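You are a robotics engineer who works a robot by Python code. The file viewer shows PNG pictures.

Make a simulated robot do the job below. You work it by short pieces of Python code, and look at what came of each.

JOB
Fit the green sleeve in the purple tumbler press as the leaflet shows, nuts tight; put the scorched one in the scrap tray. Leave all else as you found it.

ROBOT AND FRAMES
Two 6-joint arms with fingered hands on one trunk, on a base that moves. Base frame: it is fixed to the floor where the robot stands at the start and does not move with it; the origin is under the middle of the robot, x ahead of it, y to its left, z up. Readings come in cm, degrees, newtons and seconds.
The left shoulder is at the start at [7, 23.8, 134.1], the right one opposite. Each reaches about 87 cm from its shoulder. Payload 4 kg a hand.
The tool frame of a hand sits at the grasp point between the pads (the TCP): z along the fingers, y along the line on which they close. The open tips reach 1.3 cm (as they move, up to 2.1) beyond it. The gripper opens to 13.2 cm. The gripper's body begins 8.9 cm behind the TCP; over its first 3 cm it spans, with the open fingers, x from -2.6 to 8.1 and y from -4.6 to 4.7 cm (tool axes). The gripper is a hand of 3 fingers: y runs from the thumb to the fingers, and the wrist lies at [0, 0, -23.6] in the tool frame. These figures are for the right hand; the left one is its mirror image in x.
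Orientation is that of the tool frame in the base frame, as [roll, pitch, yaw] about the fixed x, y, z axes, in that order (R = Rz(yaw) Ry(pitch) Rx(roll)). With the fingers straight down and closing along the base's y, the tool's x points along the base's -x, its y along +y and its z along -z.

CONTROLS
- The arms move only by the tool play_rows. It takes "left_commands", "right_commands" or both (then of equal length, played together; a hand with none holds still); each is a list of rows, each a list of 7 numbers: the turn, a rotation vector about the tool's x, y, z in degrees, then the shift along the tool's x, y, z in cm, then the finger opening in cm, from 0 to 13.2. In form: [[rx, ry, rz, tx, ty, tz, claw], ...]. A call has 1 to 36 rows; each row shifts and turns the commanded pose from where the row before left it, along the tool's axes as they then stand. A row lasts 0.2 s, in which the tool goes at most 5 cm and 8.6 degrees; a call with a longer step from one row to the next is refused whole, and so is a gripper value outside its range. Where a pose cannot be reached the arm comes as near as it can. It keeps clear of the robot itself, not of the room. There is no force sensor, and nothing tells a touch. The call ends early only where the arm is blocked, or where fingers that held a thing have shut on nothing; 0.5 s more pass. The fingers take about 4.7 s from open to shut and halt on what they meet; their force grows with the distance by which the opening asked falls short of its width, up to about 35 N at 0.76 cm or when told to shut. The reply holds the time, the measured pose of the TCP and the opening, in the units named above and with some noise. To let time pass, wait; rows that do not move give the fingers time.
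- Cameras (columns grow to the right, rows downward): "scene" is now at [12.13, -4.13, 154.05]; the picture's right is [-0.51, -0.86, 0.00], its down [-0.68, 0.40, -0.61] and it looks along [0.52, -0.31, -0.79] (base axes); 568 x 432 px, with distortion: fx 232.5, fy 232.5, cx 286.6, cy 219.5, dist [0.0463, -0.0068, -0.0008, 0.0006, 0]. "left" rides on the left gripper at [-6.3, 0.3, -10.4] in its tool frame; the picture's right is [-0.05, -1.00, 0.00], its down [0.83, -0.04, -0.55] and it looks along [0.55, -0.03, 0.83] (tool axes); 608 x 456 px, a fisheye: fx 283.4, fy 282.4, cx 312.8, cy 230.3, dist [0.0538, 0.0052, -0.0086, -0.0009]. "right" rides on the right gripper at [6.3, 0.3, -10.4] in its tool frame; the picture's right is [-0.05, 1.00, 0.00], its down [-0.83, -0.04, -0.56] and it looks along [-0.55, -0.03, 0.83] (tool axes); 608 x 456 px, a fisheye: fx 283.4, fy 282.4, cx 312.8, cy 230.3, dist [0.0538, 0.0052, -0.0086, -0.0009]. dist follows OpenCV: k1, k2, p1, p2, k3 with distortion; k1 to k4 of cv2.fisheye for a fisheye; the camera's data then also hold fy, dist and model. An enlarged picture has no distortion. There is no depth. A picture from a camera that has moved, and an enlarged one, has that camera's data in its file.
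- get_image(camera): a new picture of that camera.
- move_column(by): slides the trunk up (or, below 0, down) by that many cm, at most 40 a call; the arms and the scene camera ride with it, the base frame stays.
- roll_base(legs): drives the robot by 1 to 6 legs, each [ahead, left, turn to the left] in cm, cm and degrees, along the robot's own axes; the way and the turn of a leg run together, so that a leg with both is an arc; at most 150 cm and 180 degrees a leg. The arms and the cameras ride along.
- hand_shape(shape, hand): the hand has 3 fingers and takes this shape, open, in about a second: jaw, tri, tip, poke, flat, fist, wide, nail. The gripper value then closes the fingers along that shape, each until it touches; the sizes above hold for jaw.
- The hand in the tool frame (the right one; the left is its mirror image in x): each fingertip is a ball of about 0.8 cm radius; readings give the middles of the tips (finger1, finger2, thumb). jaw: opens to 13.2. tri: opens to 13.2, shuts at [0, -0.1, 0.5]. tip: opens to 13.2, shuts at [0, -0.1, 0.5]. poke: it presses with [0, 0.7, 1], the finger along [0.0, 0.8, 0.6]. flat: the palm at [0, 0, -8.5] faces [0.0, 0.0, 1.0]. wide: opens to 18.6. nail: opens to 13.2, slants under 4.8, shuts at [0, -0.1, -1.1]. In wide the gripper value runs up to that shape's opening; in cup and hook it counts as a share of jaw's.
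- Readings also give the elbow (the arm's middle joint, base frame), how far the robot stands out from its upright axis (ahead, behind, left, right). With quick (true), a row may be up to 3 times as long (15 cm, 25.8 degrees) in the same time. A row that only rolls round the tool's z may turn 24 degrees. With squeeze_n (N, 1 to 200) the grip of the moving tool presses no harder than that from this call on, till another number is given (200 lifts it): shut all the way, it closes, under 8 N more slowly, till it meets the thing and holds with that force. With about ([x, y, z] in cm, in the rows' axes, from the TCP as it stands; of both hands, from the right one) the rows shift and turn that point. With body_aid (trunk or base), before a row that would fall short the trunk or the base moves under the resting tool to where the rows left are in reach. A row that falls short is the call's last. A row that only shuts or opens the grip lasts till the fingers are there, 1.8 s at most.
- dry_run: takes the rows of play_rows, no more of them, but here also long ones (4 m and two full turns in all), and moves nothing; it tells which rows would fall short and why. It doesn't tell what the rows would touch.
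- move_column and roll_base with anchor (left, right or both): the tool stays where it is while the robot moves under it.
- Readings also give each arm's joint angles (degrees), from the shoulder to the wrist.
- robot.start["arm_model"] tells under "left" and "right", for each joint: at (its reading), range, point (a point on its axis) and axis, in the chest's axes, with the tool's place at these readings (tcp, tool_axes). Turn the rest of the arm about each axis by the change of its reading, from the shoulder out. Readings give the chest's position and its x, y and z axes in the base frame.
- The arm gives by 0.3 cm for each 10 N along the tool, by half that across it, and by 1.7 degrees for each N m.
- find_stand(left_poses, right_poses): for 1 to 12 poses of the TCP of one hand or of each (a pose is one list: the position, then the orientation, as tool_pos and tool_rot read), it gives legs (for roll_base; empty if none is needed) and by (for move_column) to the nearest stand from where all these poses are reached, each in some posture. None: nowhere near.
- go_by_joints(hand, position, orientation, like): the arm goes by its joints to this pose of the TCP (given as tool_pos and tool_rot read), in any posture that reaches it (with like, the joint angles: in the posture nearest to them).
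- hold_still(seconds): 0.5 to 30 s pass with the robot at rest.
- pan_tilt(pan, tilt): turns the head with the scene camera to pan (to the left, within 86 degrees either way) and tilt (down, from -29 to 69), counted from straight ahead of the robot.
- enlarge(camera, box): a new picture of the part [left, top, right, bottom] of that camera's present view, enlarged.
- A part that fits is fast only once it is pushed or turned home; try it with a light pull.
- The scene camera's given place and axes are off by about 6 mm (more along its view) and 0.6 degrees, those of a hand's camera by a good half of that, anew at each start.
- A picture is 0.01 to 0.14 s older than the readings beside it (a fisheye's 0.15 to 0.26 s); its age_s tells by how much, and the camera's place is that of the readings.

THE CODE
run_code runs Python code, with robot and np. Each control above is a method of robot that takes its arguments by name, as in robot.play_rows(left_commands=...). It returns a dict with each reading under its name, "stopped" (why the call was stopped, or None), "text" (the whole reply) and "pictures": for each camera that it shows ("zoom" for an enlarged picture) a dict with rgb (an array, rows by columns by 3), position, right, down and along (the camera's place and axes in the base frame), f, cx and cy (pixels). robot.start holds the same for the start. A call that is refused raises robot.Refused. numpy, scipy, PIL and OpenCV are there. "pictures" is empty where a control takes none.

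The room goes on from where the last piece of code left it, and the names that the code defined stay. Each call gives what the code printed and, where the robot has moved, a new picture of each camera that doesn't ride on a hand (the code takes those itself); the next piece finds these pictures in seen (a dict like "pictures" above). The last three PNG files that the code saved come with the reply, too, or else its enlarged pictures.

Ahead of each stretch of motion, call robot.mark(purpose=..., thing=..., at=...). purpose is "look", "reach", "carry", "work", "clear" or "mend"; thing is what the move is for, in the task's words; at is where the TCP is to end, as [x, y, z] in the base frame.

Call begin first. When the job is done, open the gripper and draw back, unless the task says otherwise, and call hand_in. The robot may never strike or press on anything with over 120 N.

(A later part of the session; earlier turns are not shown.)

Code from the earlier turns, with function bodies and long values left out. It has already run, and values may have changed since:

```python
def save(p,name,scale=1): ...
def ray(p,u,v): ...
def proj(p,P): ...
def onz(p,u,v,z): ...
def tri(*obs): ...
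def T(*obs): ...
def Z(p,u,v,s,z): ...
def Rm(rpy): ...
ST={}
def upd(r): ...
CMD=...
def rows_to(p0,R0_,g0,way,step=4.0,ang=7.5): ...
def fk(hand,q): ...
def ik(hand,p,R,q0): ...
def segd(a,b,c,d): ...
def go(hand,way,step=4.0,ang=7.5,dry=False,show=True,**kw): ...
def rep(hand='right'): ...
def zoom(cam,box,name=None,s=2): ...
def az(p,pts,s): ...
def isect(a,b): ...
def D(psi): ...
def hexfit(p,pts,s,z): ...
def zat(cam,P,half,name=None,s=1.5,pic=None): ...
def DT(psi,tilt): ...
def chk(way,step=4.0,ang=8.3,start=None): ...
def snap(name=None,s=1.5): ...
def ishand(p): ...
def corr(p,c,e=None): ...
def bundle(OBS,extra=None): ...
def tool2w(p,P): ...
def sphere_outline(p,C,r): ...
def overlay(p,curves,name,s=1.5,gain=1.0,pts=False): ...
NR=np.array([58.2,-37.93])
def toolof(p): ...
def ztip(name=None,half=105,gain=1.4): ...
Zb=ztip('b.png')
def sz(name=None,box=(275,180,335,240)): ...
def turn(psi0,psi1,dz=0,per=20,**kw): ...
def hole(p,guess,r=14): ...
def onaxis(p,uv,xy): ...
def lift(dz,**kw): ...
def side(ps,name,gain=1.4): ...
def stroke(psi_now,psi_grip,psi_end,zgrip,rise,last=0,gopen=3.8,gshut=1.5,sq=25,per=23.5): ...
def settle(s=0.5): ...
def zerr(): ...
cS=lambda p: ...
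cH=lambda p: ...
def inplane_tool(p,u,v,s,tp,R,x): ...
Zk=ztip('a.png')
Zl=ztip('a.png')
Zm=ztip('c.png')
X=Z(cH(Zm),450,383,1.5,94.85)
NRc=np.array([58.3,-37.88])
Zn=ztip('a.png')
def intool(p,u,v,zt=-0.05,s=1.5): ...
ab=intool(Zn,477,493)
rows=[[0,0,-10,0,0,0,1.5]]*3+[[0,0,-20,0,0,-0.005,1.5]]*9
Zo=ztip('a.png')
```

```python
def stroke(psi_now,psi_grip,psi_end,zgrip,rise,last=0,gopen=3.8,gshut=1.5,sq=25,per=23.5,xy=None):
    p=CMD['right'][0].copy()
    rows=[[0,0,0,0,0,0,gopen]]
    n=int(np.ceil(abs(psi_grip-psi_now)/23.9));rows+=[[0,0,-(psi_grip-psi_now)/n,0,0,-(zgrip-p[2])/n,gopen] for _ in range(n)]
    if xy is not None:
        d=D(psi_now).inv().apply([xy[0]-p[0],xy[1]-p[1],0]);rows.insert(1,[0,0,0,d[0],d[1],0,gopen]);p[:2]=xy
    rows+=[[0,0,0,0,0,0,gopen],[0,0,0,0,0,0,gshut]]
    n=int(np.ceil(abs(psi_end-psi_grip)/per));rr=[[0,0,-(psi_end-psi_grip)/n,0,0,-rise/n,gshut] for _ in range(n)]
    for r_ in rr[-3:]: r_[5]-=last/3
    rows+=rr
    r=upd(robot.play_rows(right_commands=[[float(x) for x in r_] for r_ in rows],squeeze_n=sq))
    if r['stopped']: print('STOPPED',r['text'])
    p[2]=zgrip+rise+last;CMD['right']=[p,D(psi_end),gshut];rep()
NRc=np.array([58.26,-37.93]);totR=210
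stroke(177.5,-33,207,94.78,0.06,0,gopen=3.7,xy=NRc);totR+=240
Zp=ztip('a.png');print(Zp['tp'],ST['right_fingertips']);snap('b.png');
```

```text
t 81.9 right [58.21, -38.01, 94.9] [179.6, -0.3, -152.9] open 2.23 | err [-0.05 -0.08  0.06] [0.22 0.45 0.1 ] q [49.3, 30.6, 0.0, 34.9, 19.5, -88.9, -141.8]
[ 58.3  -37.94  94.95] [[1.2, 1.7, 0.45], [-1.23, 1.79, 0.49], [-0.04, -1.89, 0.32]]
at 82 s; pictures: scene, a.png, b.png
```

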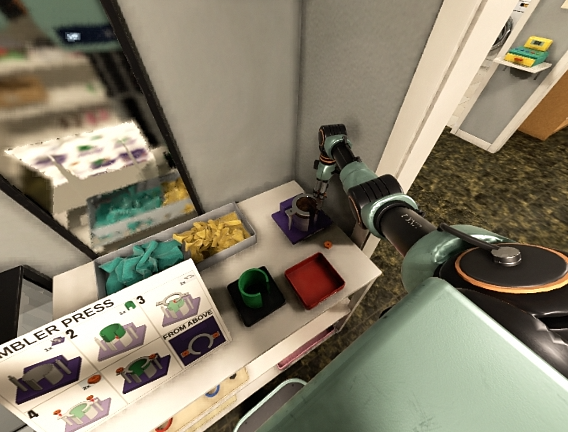

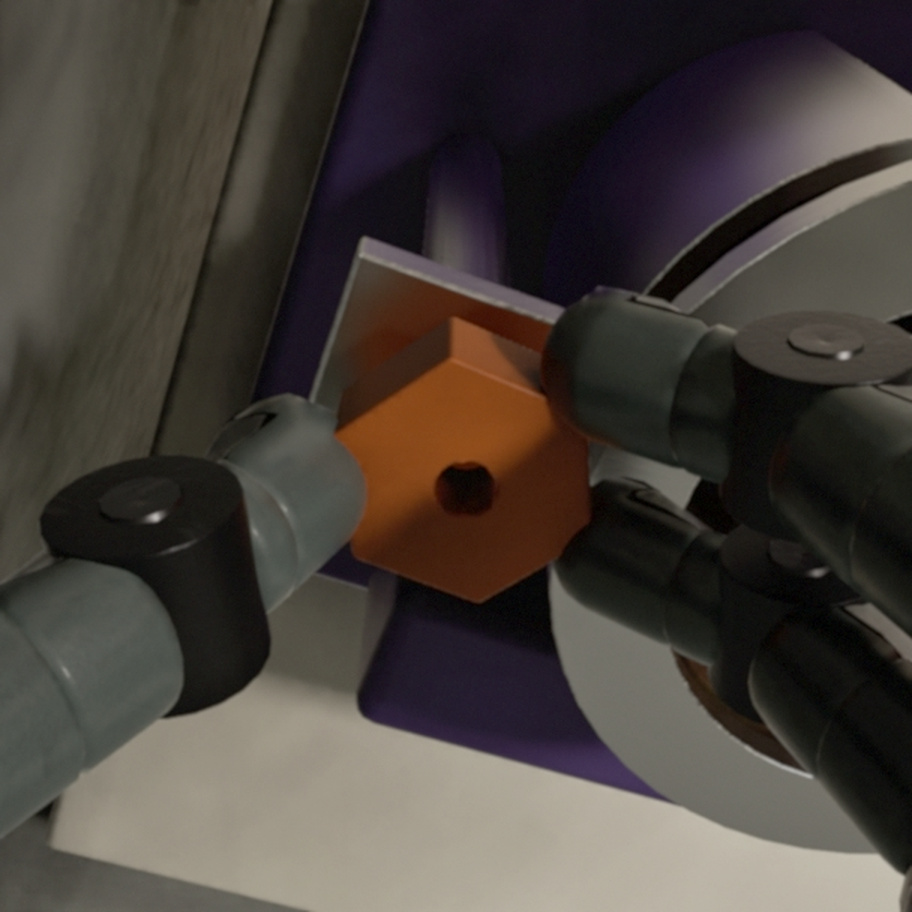

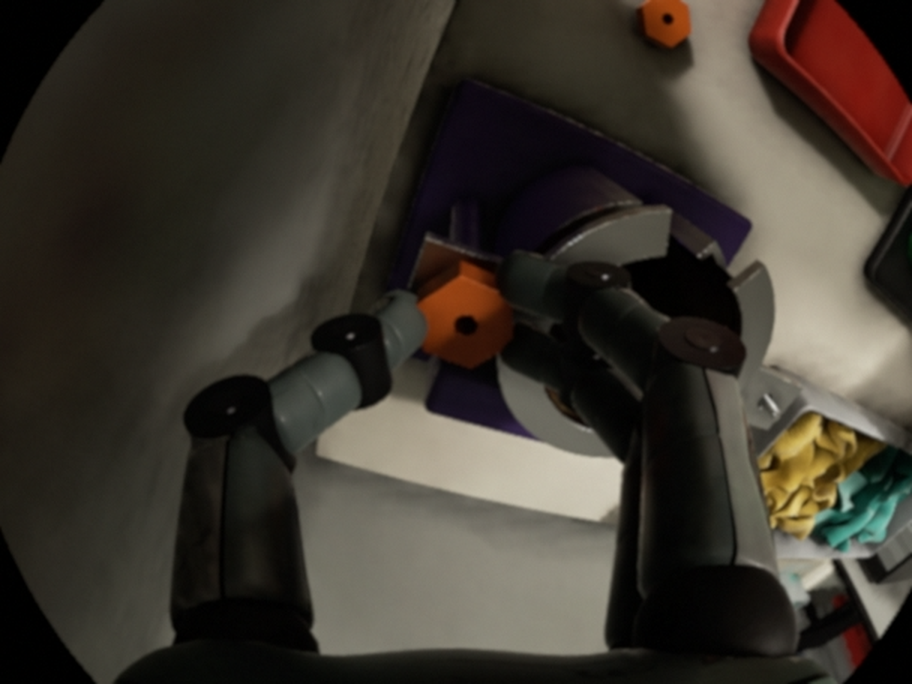

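```python
now=207;zg=94.83
for k in range(5):
    pull=0.28 if totR+240>900 else 0
    stroke(now,-31,209,zg,0.055,pull,gopen=3.7);now=209;totR+=240;zg+=0.055
    if ST['stopped'] or (pull and zerr()>-0.1): break
print(totR,zerr())
Zq=ztip('a.png');print(Zq['tp'],ST['right_fingertips'])
```

```text
t 89.0 right [58.14, -38.12, 95.1] [179.7, -0.3, -151.1] open 2.28 | err [-0.12 -0.19  0.21] [ 0.12  0.41 -0.1 ] q [48.7, 30.7, 0.0, 36.2, 19.7, -89.4, -143.4]
t 96.3 right [58.13, -38.06, 95.15] [179.7, -0.2, -150.7] open 2.35 | err [-0.13 -0.13 -0.07] [0.16 0.32 0.3 ] q [48.3, 30.9, 0.0, 37.2, 20.2, -90.0, -143.5]
930 -0.07000000000000739
[ 58.13 -38.05  95.19] [[1.21, 1.58, 0.35], [-1.26, 1.76, 0.46], [0.02, -1.87, 0.32]]
at 96 s; pictures: scene, a.png
```

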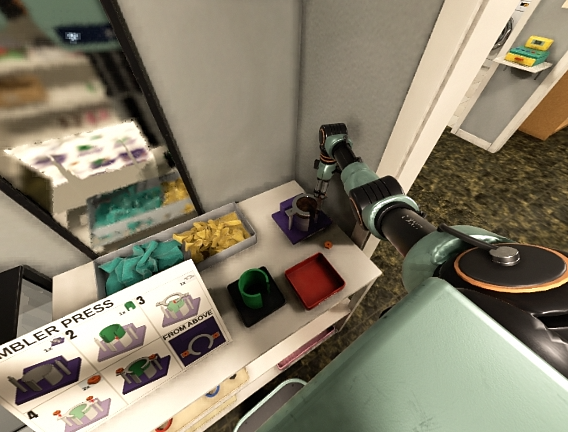

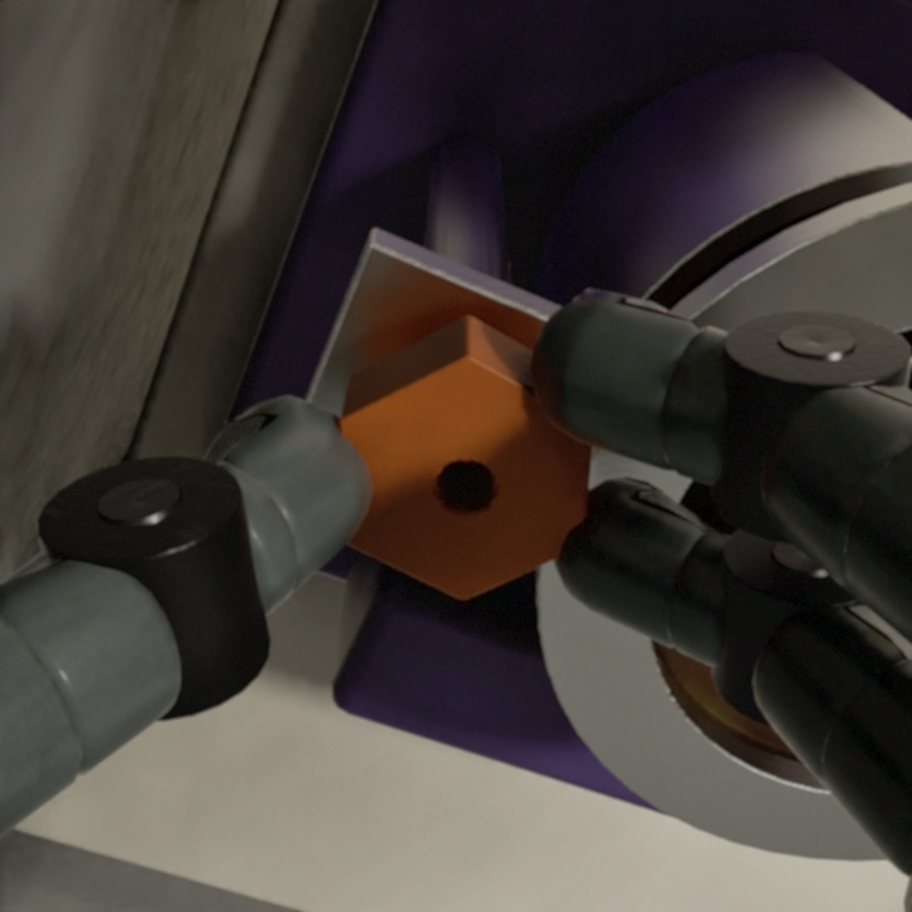

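```python
zg=94.85
for k in range(2):
    pull=0.35 if k else 0
    stroke(209,-33,209,zg,0.055,pull,gopen=3.7);totR+=242;zg+=0.055
    if ST['stopped']: break
print(totR,zerr())
Zq=ztip('a.png');print(Zq['tp'],ST['right_fingertips'])
```

```text
t 103.6 right [58.17, -38.09, 95.15] [179.5, -0.1, -150.8] open 2.23 | err [-0.09 -0.16  0.25] [0.39 0.33 0.2 ] q [48.8, 30.8, 0.0, 36.4, 20.0, -89.7, -143.5]
t 111.3 right [58.18, -38.04, 95.36] [179.6, -0.2, -150.8] open 2.1 | err [-0.08 -0.11  0.05] [0.25 0.37 0.2 ] q [48.3, 31.0, 0.0, 37.5, 20.2, -90.3, -143.2]
1414 0.04999999999999716
[ 58.22 -38.08  95.2 ] [[1.18, 1.41, 0.37], [-1.2, 1.87, 0.44], [-0.03, -1.83, 0.28]]
at 111 s; pictures: scene, a.png
```

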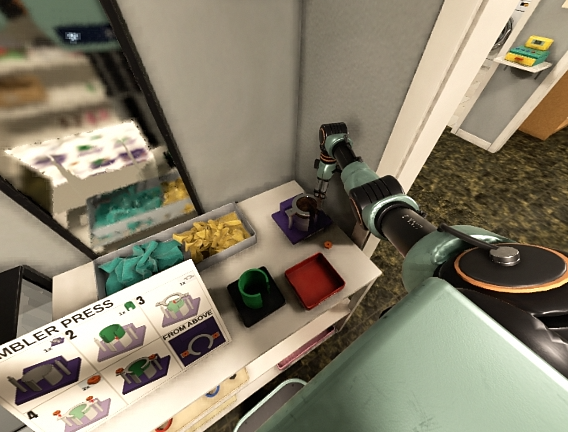

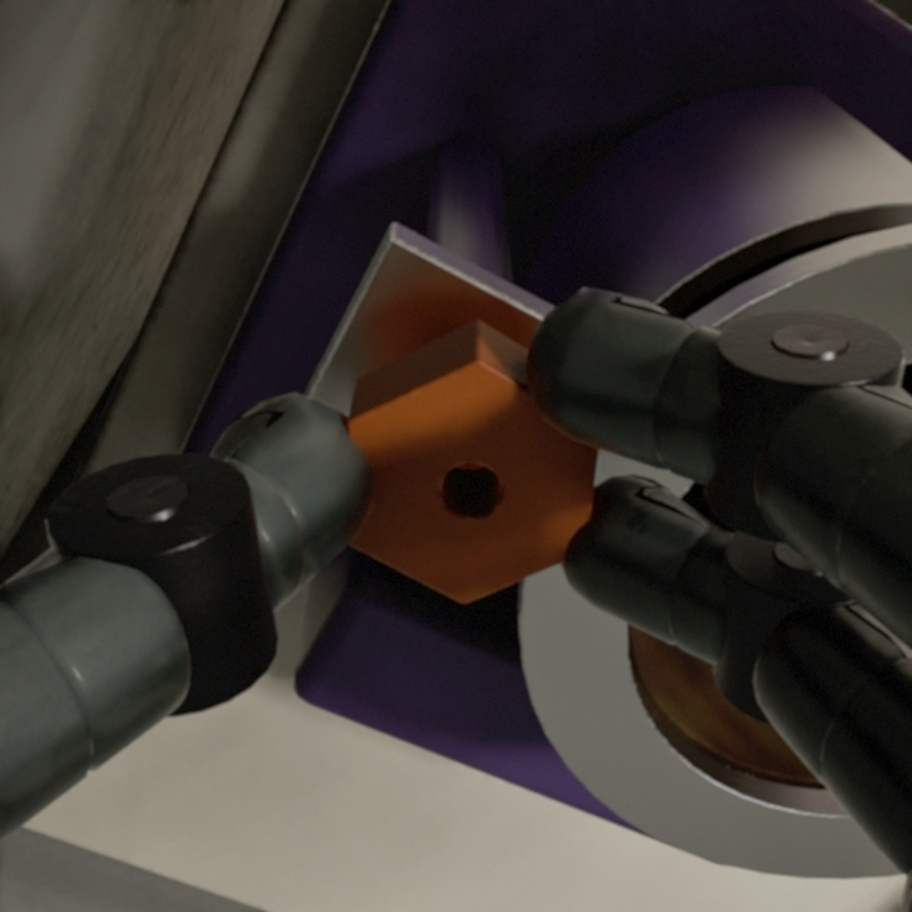

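```python
z0=ST['right_tool_pos'][2]
r=upd(robot.play_rows(right_commands=[[0,0,0,0,0,-0.25,1.5],[0,0,0,0,0,0,1.5],[0,0,0,0,0,0,1.5]]));CMD['right'][0][2]+=0.25;rep()
print(ST['right_tool_pos'][2]-z0)
Zr=ztip('a.png');print(Zr['tp'],ST['right_fingertips'])
```

```text
t 112.0 right [58.18, -38.05, 95.39] [179.6, -0.2, -151.0] open 2.1 | err [-0.08 -0.12 -0.17] [ 0.25  0.37 -0.  ] q [48.0, 31.1, 0.0, 38.1, 20.4, -90.6, -143.0]
0.030000000000001137
[ 58.23 -38.09  95.23] [[1.18, 1.41, 0.37], [-1.2, 1.87, 0.44], [-0.03, -1.83, 0.28]]
at 112 s; pictures: scene, a.png
```

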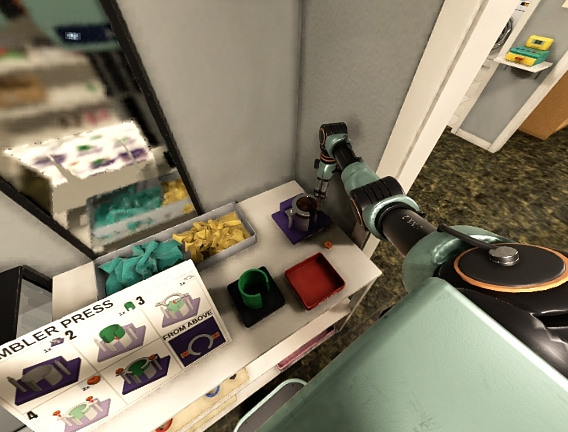

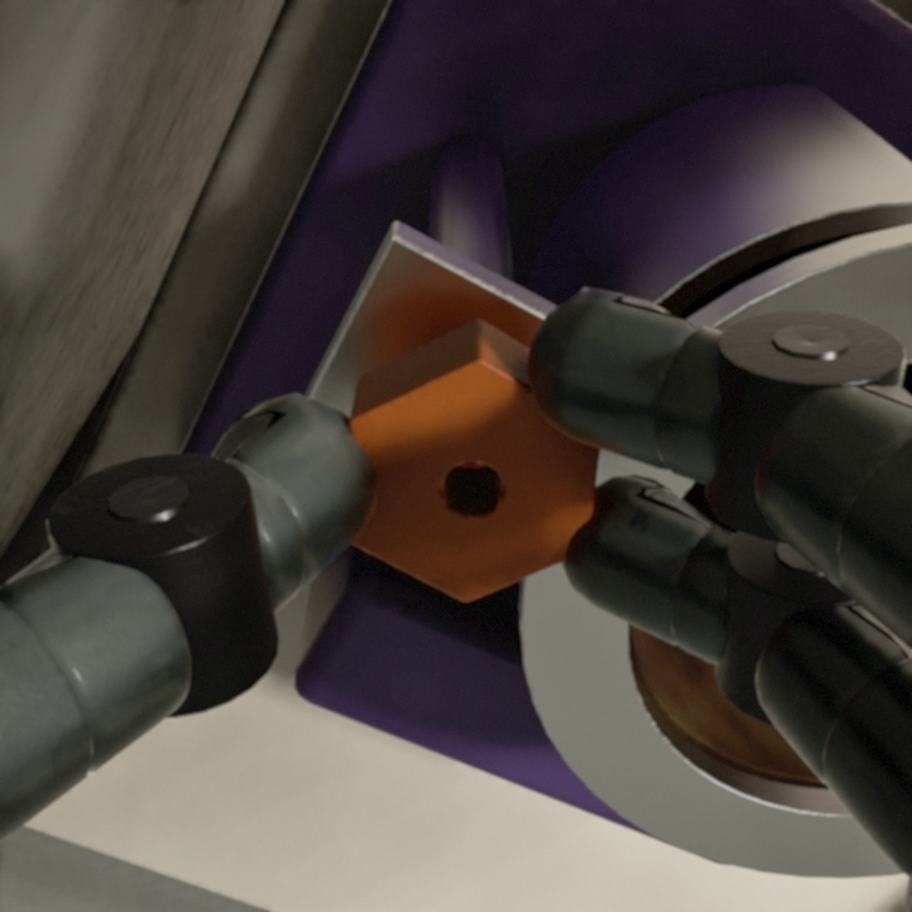

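```python
stroke(209,85,179,94.93,0.03,0.4,gopen=3.7);totR+=94
z0=ST['right_tool_pos'][2]
r=upd(robot.play_rows(right_commands=[[0,0,0,0,0,-0.25,1.5],[0,0,0,0,0,0,1.5]]));CMD['right'][0][2]+=0.25;rep()
print(ST['right_tool_pos'][2]-z0)
Zr=ztip('a.png');print(Zr['tp'],ST['right_fingertips'])
```

```text
t 117.7 right [58.24, -37.89, 95.77] [179.9, -0.4, 178.8] open 2.34 | err [-0.02  0.04  0.41] [ 0.11  0.4  -0.2 ] q [48.0, 31.0, 0.0, 38.7, 20.2, -91.1, -112.5]
t 118.3 right [58.35, -37.95, 96.07] [179.9, -0.4, 178.8] open 2.34 | err [ 0.09 -0.02  0.46] [ 0.11  0.4  -0.2 ] q [48.3, 31.1, 0.0, 38.6, 20.2, -91.4, -112.5]
0.29999999999999716
[ 58.29 -37.86  95.99] [[1.21, 1.72, 0.45], [-1.22, 1.65, 0.51], [0.02, -1.93, 0.32]]
at 118 s; pictures: scene, a.png
```

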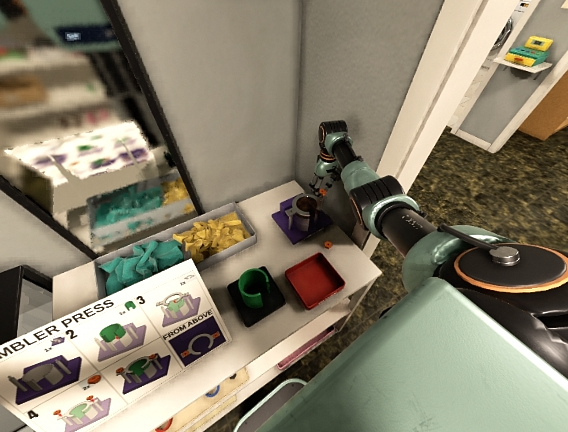

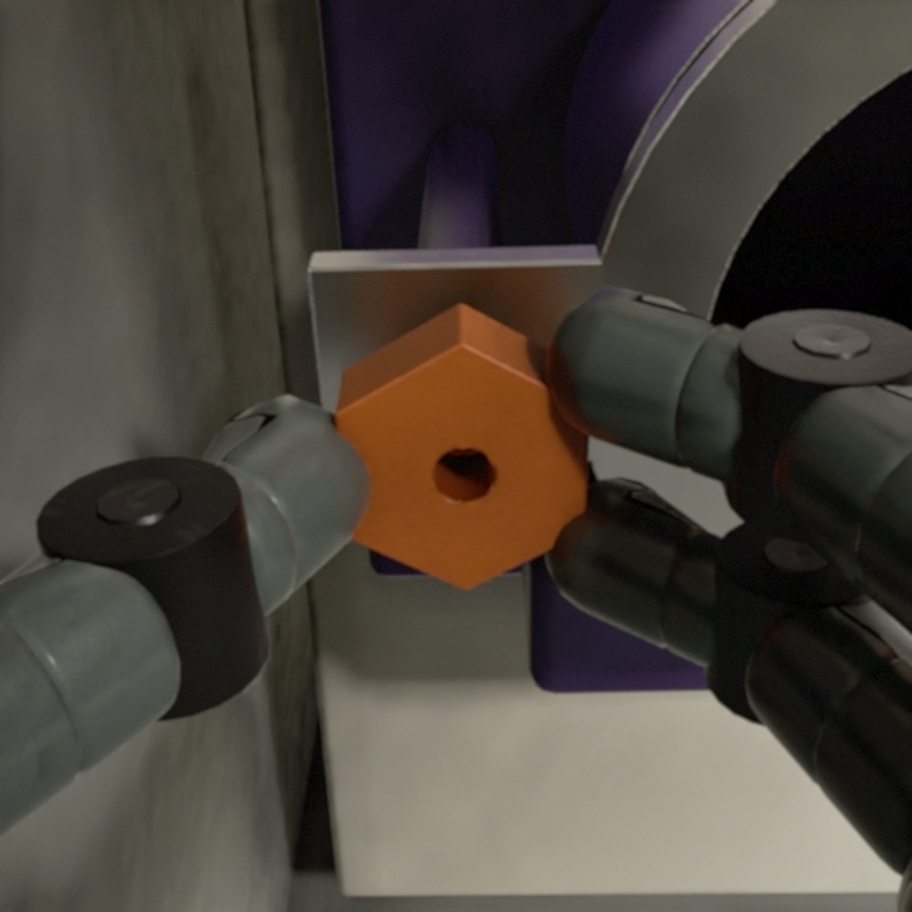

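```python
CMD['right'][0][2]+=0.35
PR=np.array([35.5,-31.5])
way=[([*NRc,96.8],None,None,.6),([*NRc,97.8],None,None,1.2),([48,-33.5,97.5],D(150)),([38,-31.7,90],D(112)),([*PR,83.2],D(87.5)),([*PR,82.4],None,None,.8)]
chk(way)
robot.mark(purpose='carry',thing='right nut',at=[*PR,81.8])
go('right',way,ang=8.3)
dz=81.72-ST['right_tool_pos'][2];print(dz)
zc=CMD['right'][0][2]+dz
go('right',[([*PR,zc],None,None,.3),([*PR,zc],None)])
Zs=ztip('a.png');print(Zs['tp'],ST['right_fingertips'])
Sg=sz('b.png')
```

```text
16 rows; min [ -13.   31.    0.   38.   20. -103. -113.] max [ 49.  52.   0.  98.  51. -78.   4.] err 0.0
t 122.4 right [35.51, -31.59, 82.62] [180.0, 0.1, 87.4] open 2.34 | err [ 0.01 -0.09  0.22] [-0.1  0.  -0.1] q [-12.7, 43.8, 0.0, 91.3, 43.7, -78.1, 3.5]
-0.9000000000000057
t 123.4 right [35.4, -31.62, 81.88] [179.7, 0.1, 87.6] open 2.34 | err [-0.1  -0.12  0.38] [-0.11 -0.3   0.1 ] q [-12.4, 42.9, 0.0, 90.1, 42.8, -77.4, 2.6]
[ 35.55 -31.51  81.91] [[1.21, 1.72, 0.45], [-1.22, 1.65, 0.51], [0.02, -1.93, 0.32]]
at 123 s; pictures: scene, a.png, b.png
```

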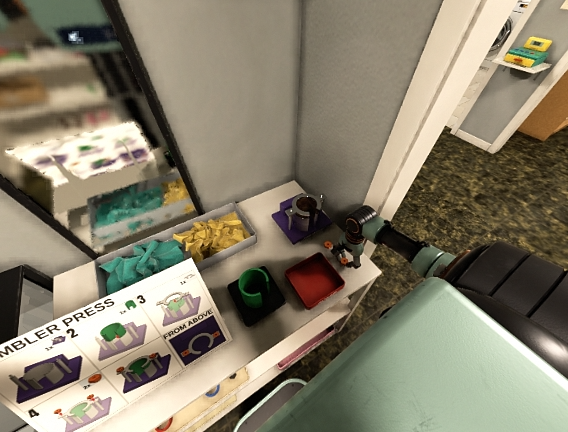

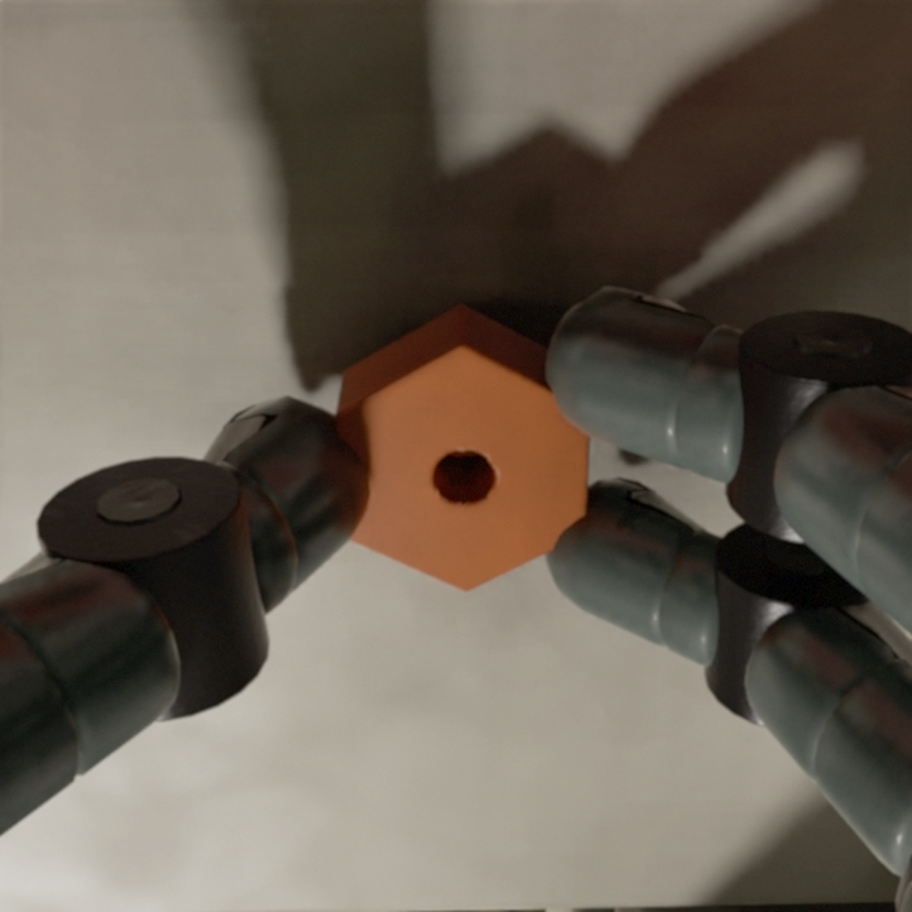

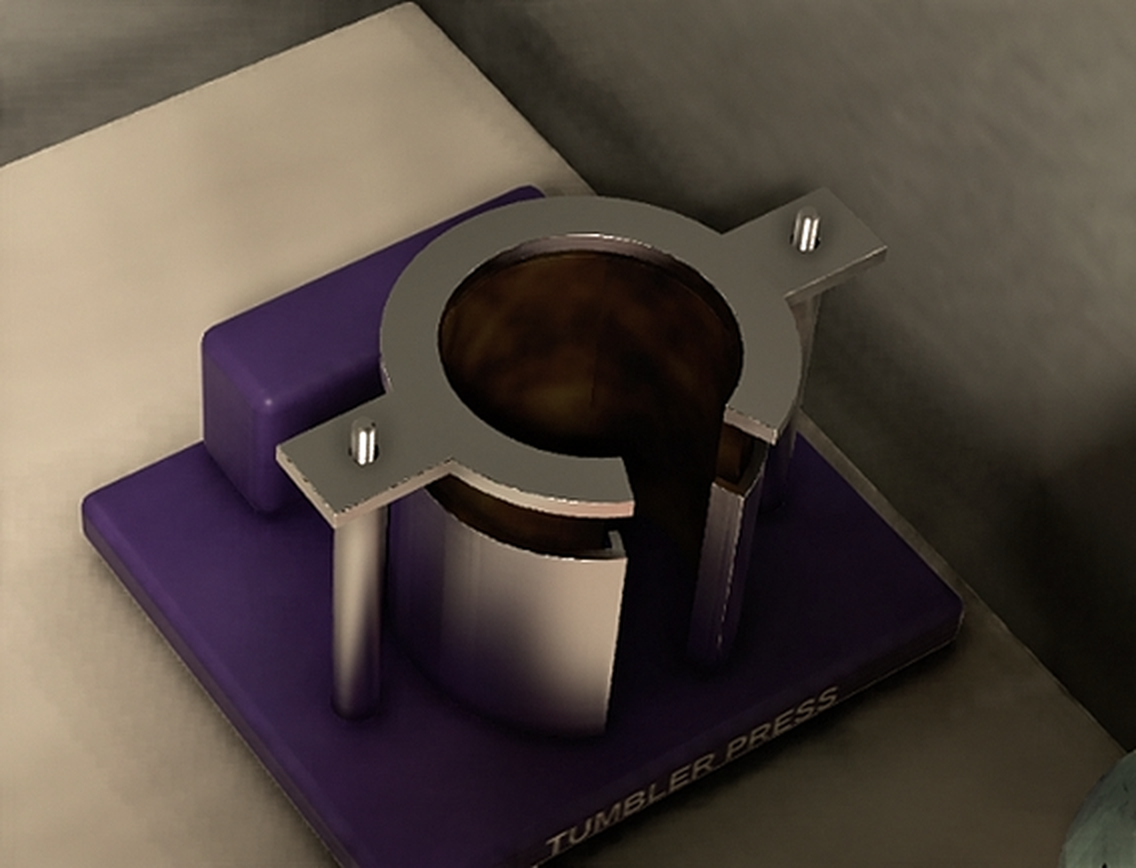

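```python
robot.mark(purpose='clear',thing='right nut',at=[*PR,85])
go('right',[(CMD['right'][0],None,3.7)])
Zt=ztip('a.png')
CMD['right'][0][2]+=0.22
C=np.array([58.56,-30.7])
robot.mark(purpose='reach',thing='clamp ring',at=[*C,93.7])
way=[([*PR,84.5],None,4.3,2.8),([39,-31.3,93],D(100),7,3),([49,-31,97.5],D(115),10,2.6),([*C,97.2],D(127.5),12.6,2.4),([*C,96.3],None,None,.5),([*C,96.3],None)]
chk(way)
go('right',way,ang=8.3)
R6=snap('b.png');Zu=ztip('c.png',half=200);print(ST['right_fingertips'])
```

```text
t 124.7 right [35.41, -31.52, 81.7] [-180.0, 0.0, 87.4] open 3.73 | err [-0.09 -0.02  0.2 ] [ 0.   0.  -0.1] q [-12.3, 42.6, 0.0, 89.8, 42.7, -77.4, 2.4]
17 rows; min [ -13.   26.    0.   54.   19. -105.  -52.] max [ 41.  54.   0. 100.  53. -80.   5.] err 0.0
t 128.7 right [58.65, -30.87, 96.09] [179.8, -0.1, 127.6] open 12.68 | err [ 0.09 -0.17 -0.21] [ 0.2 -0.1  0.1] q [40.0, 26.2, 0.0, 56.0, 20.3, -98.4, -52.0]
[[1.17, 7.16, 0.64], [-1.25, 7.1, 0.62], [0.02, -7.27, 0.44]]
at 129 s; pictures: scene, a.png, b.png, c.png
```

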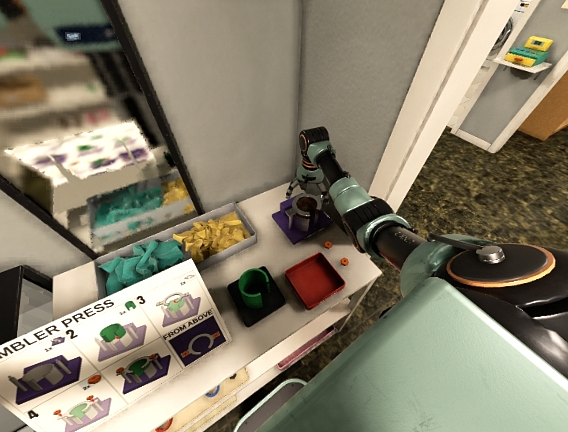

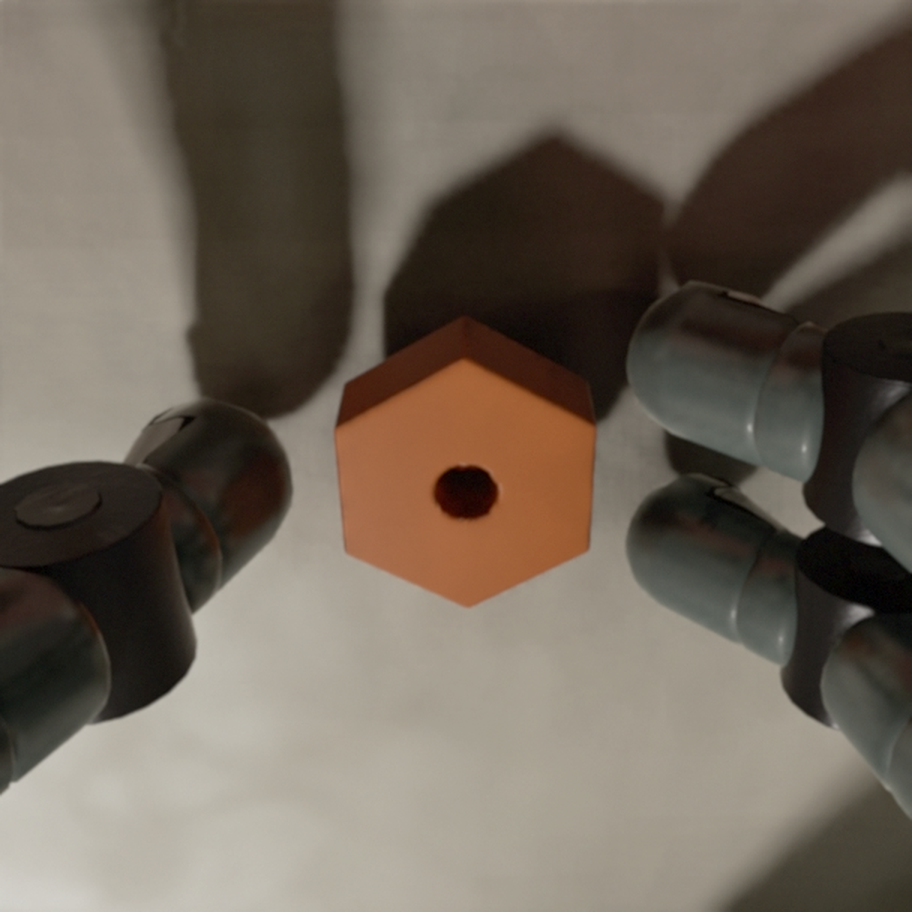

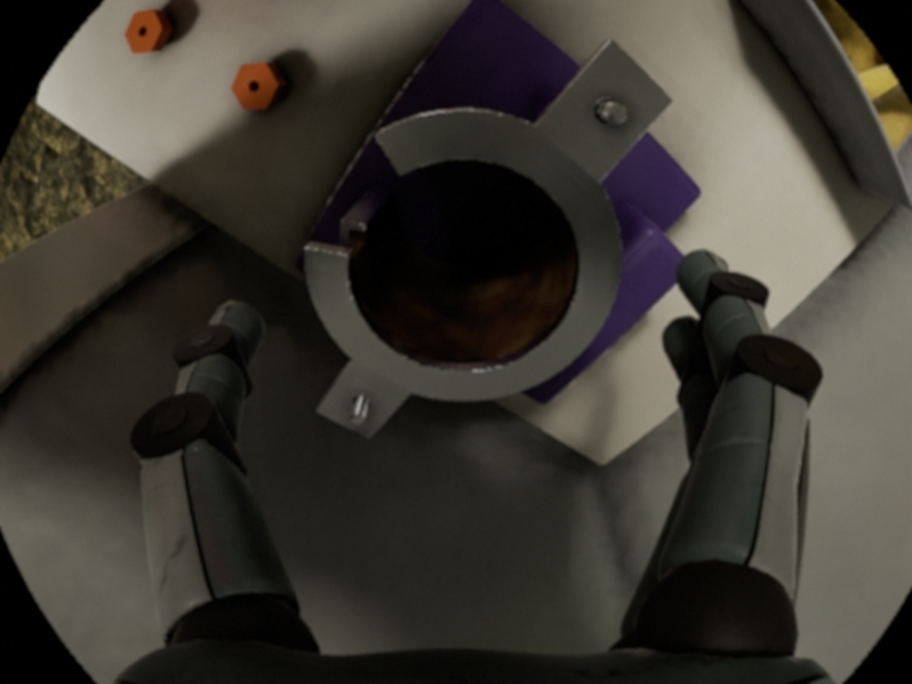

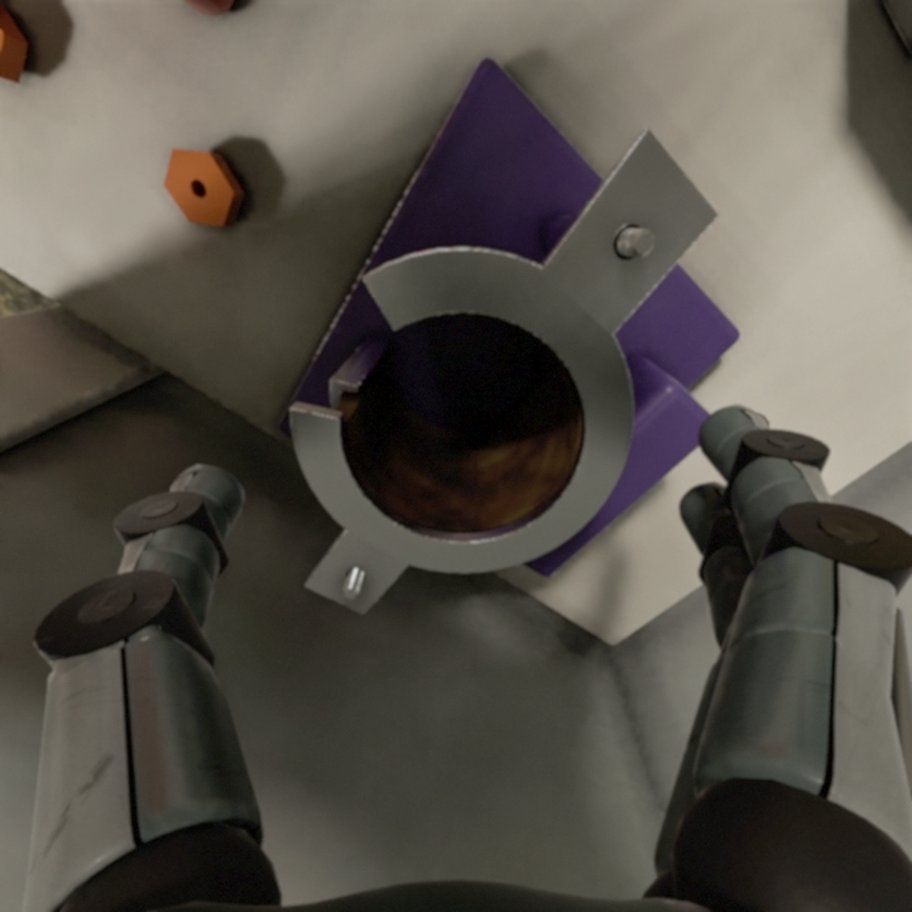

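```python
def circfit(P):
    P=np.array(P)[:,:2];A=np.c_[2*P,np.ones(len(P))];s=np.linalg.lstsq(A,(P**2).sum(1),rcond=None)[0];r=np.sqrt(s[2]+s[:2]@s[:2]);return s[:2],r,np.abs(np.linalg.norm(P-s[:2],axis=1)-r).max()
p=cH(Zu)
for z in (92.9,93.05):
  print(circfit([Z(p,u,v,1.5,z) for u,v in [(362,279),(545,267),(613,334),(635,420),(580,525),(470,573),(408,566),(345,528),(289,411)]]),circfit([Z(p,u,v,1.5,z) for u,v in [(395,332),(470,313),(550,350),(584,420),(470,543),(341,419)]]))
  E=np.array([Z(p,u,v,1.5,z) for u,v in [(647,129),(718,214),(304,585),(363,615)]]);print(E,E.mean(0))
print(Zu['tp'])
```

```text
(array([ 58.34, -30.63]), np.float64(5.706987266581674), np.float64(0.13226709184906227)) (array([ 58.39, -30.64]), np.float64(4.118329182767319), np.float64(0.03658028737218544))
[[ 57.36 -21.43  92.9 ]
 [ 60.11 -21.52  92.9 ]
 [ 56.52 -39.68  92.9 ]
 [ 59.37 -39.86  92.9 ]] [ 58.34 -30.62  92.9 ]
(array([ 58.3 , -30.57]), np.float64(5.644655407496778), np.float64(0.12365133940777451)) (array([ 58.35, -30.59]), np.float64(4.07333212824804), np.float64(0.03452166051656391))
[[ 57.33 -21.47  93.05]
 [ 60.06 -21.57  93.05]
 [ 56.5  -39.52  93.05]
 [ 59.32 -39.7   93.05]] [ 58.3  -30.57  93.05]
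[ 58.47 -30.65  96.01]
at 129 s; pictures: none, as the robot has not moved
```

```python
def rel(d,R=None,g=None,step=4.0,hold=1,**kw):
    p=CMD['right'][0]+np.array(d,float)
    return go('right',[(p,R,g,step)]+[(p,None)]*hold,**kw)
rel([-0.1,0.07,-2.33],step=.8,g=12.2)
print(ST['right_fingertips'])
rel([0,0,0],g=10.4,hold=1,squeeze_n=12)
Zv=ztip('a.png',half=200);print(Zv['tp'],ST['right_fingertips'])
sz('b.png');
```

```text
t 129.8 right [58.58, -30.7, 93.96] [179.8, -0.1, 127.6] open 12.02 | err [ 0.12 -0.07 -0.01] [ 0.2 -0.1  0.1] q [39.7, 25.4, 0.0, 52.6, 19.6, -94.7, -52.7]
[[1.14, 6.89, 0.46], [-1.17, 6.81, 0.53], [0.05, -7.06, 0.49]]
t 131.3 right [58.48, -30.67, 93.84] [179.8, -0.1, 127.6] open 10.35 | err [ 0.02 -0.04 -0.13] [ 0.2 -0.1  0.1] q [39.8, 25.4, 0.0, 52.6, 19.6, -94.8, -52.7]
[ 58.69 -30.69  93.86] [[1.14, 5.77, 0.63], [-1.22, 5.8, 0.57], [-0.01, -6.18, 0.54]]
at 131 s; pictures: scene, a.png, b.png
```

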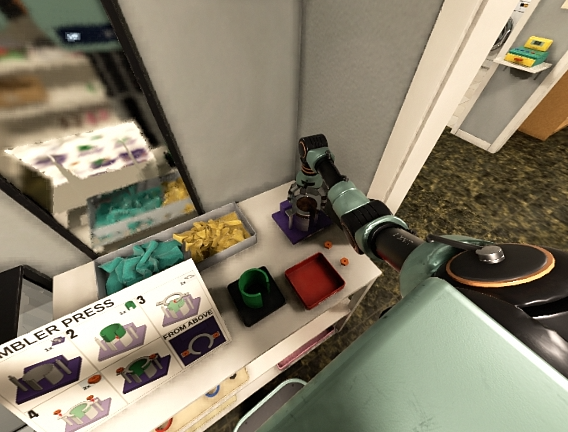

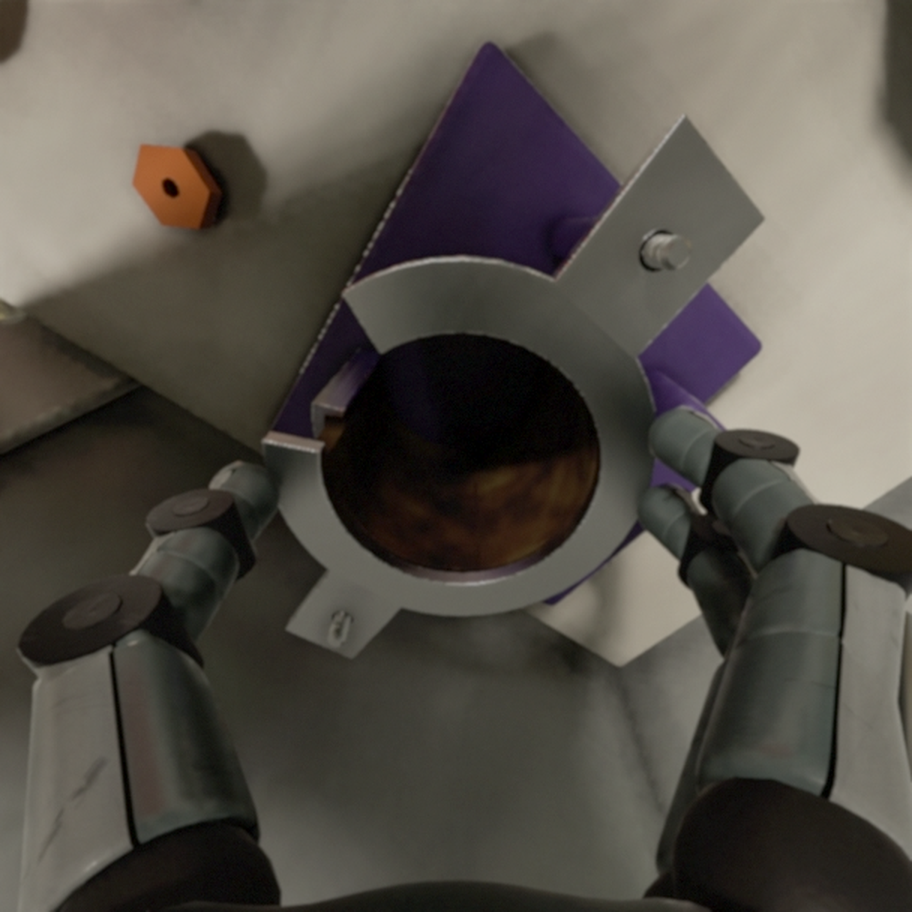

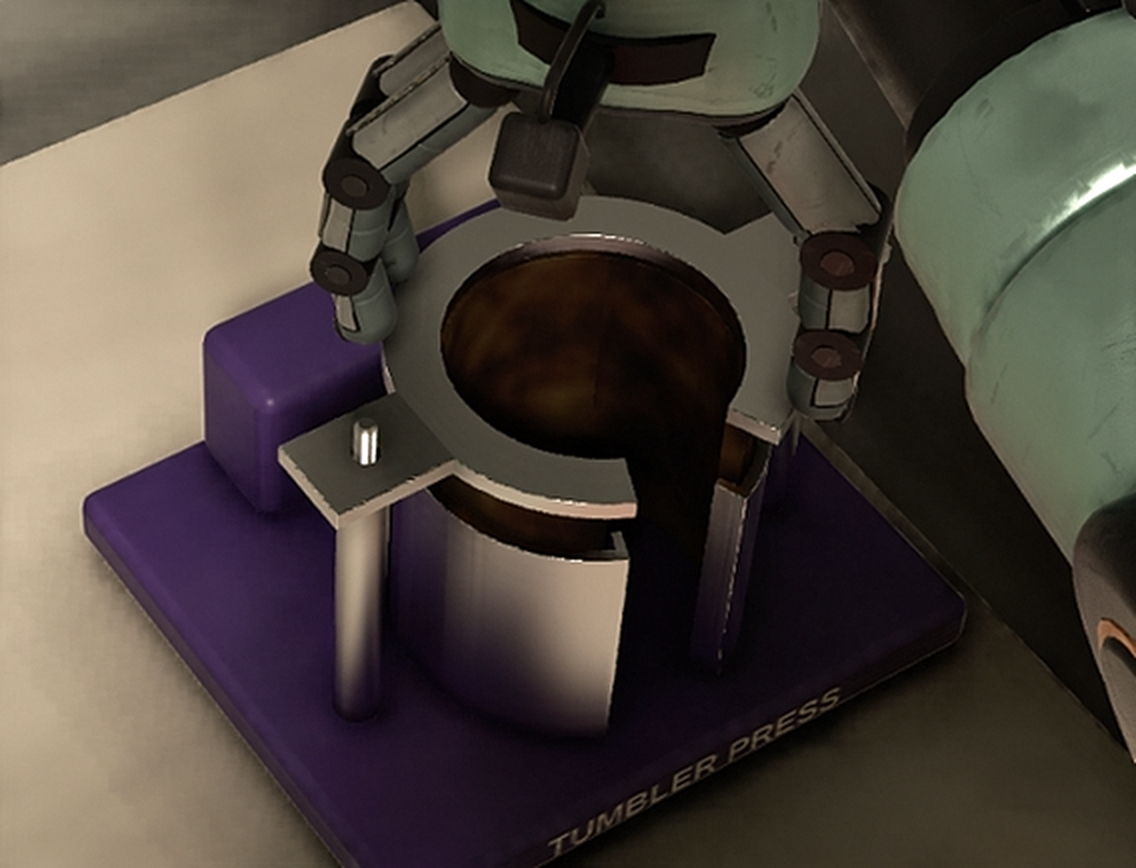

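```python
p=CMD['right'][0].copy()
go('right',[(p,None,11.5),(p+[0,0,-0.33],None),(p+[0,0,-0.33],None),(p+[0,0,-0.33],None,9.6),(p+[0,0,-0.33],None)],squeeze_n=14)
Zw=ztip('a.png',half=200);print(Zw['tp'],ST['right_fingertips'])
Sw=sz('b.png');
```

```text
t 134.3 right [58.52, -30.64, 93.74] [179.9, 0.1, 127.5] open 10.28 | err [ 0.06 -0.01  0.1 ] [-0.02 -0.14  0.  ] q [39.8, 25.3, 0.0, 52.1, 19.3, -94.4, -52.8]
[ 58.58 -30.62  93.58] [[1.27, 5.88, 0.48], [-1.27, 5.89, 0.52], [-0.01, -6.18, 0.54]]
at 134 s; pictures: scene, a.png, b.png
```

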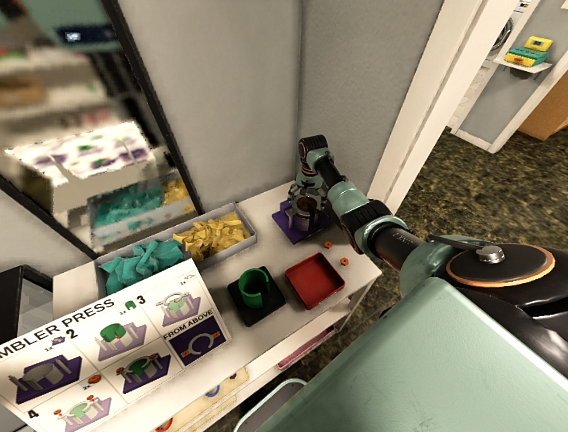

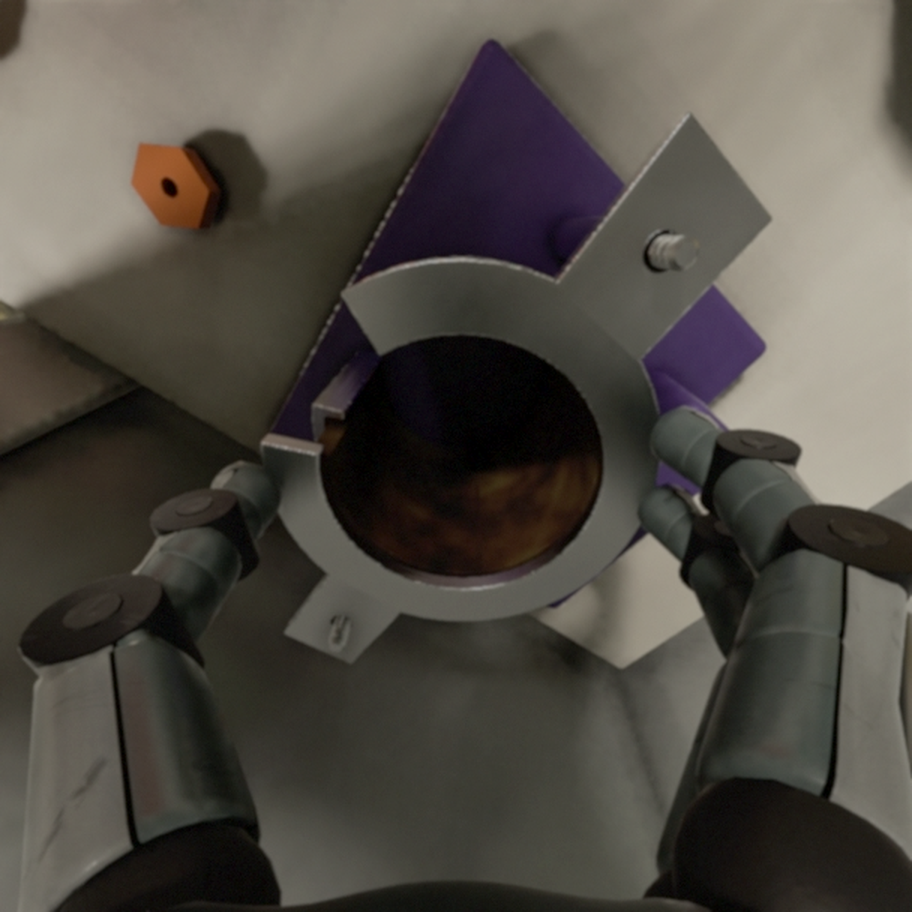

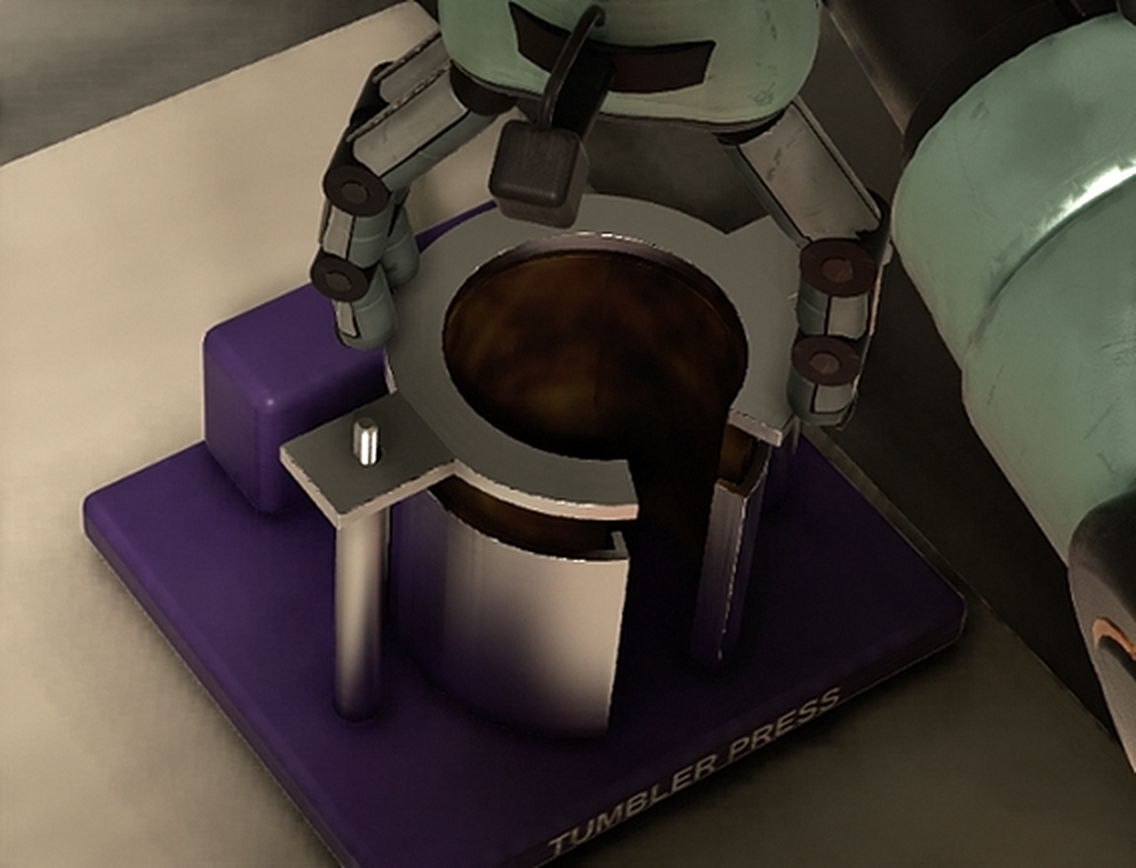

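```python
RINGPOSE=[CMD['right'][0].copy(),np.array(ST['right_tool_pos'])]
PT_ring=np.array([53.5,-13.5])
robot.mark(purpose='carry',thing='clamp ring',at=[*PT_ring,81.2])
rel([0,0,0.9],step=.3,hold=2)
Zx=ztip('a.png',half=200);print(Zx['tp'],ST['right_fingertips'])
Sx=sz('b.png');
```

```text
t 135.8 right [58.46, -30.89, 94.34] [179.9, 0.0, 127.5] open 8.65 | err [ 0.   -0.26 -0.2 ] [ 0.06 -0.08  0.  ] q [39.7, 25.6, 0.0, 53.5, 19.6, -95.7, -52.5]
[ 58.49 -30.85  94.15] [[1.21, 5.1, 0.45], [-1.22, 5.07, 0.51], [0.04, -5.44, 0.3]]
at 136 s; pictures: scene, a.png, b.png
```

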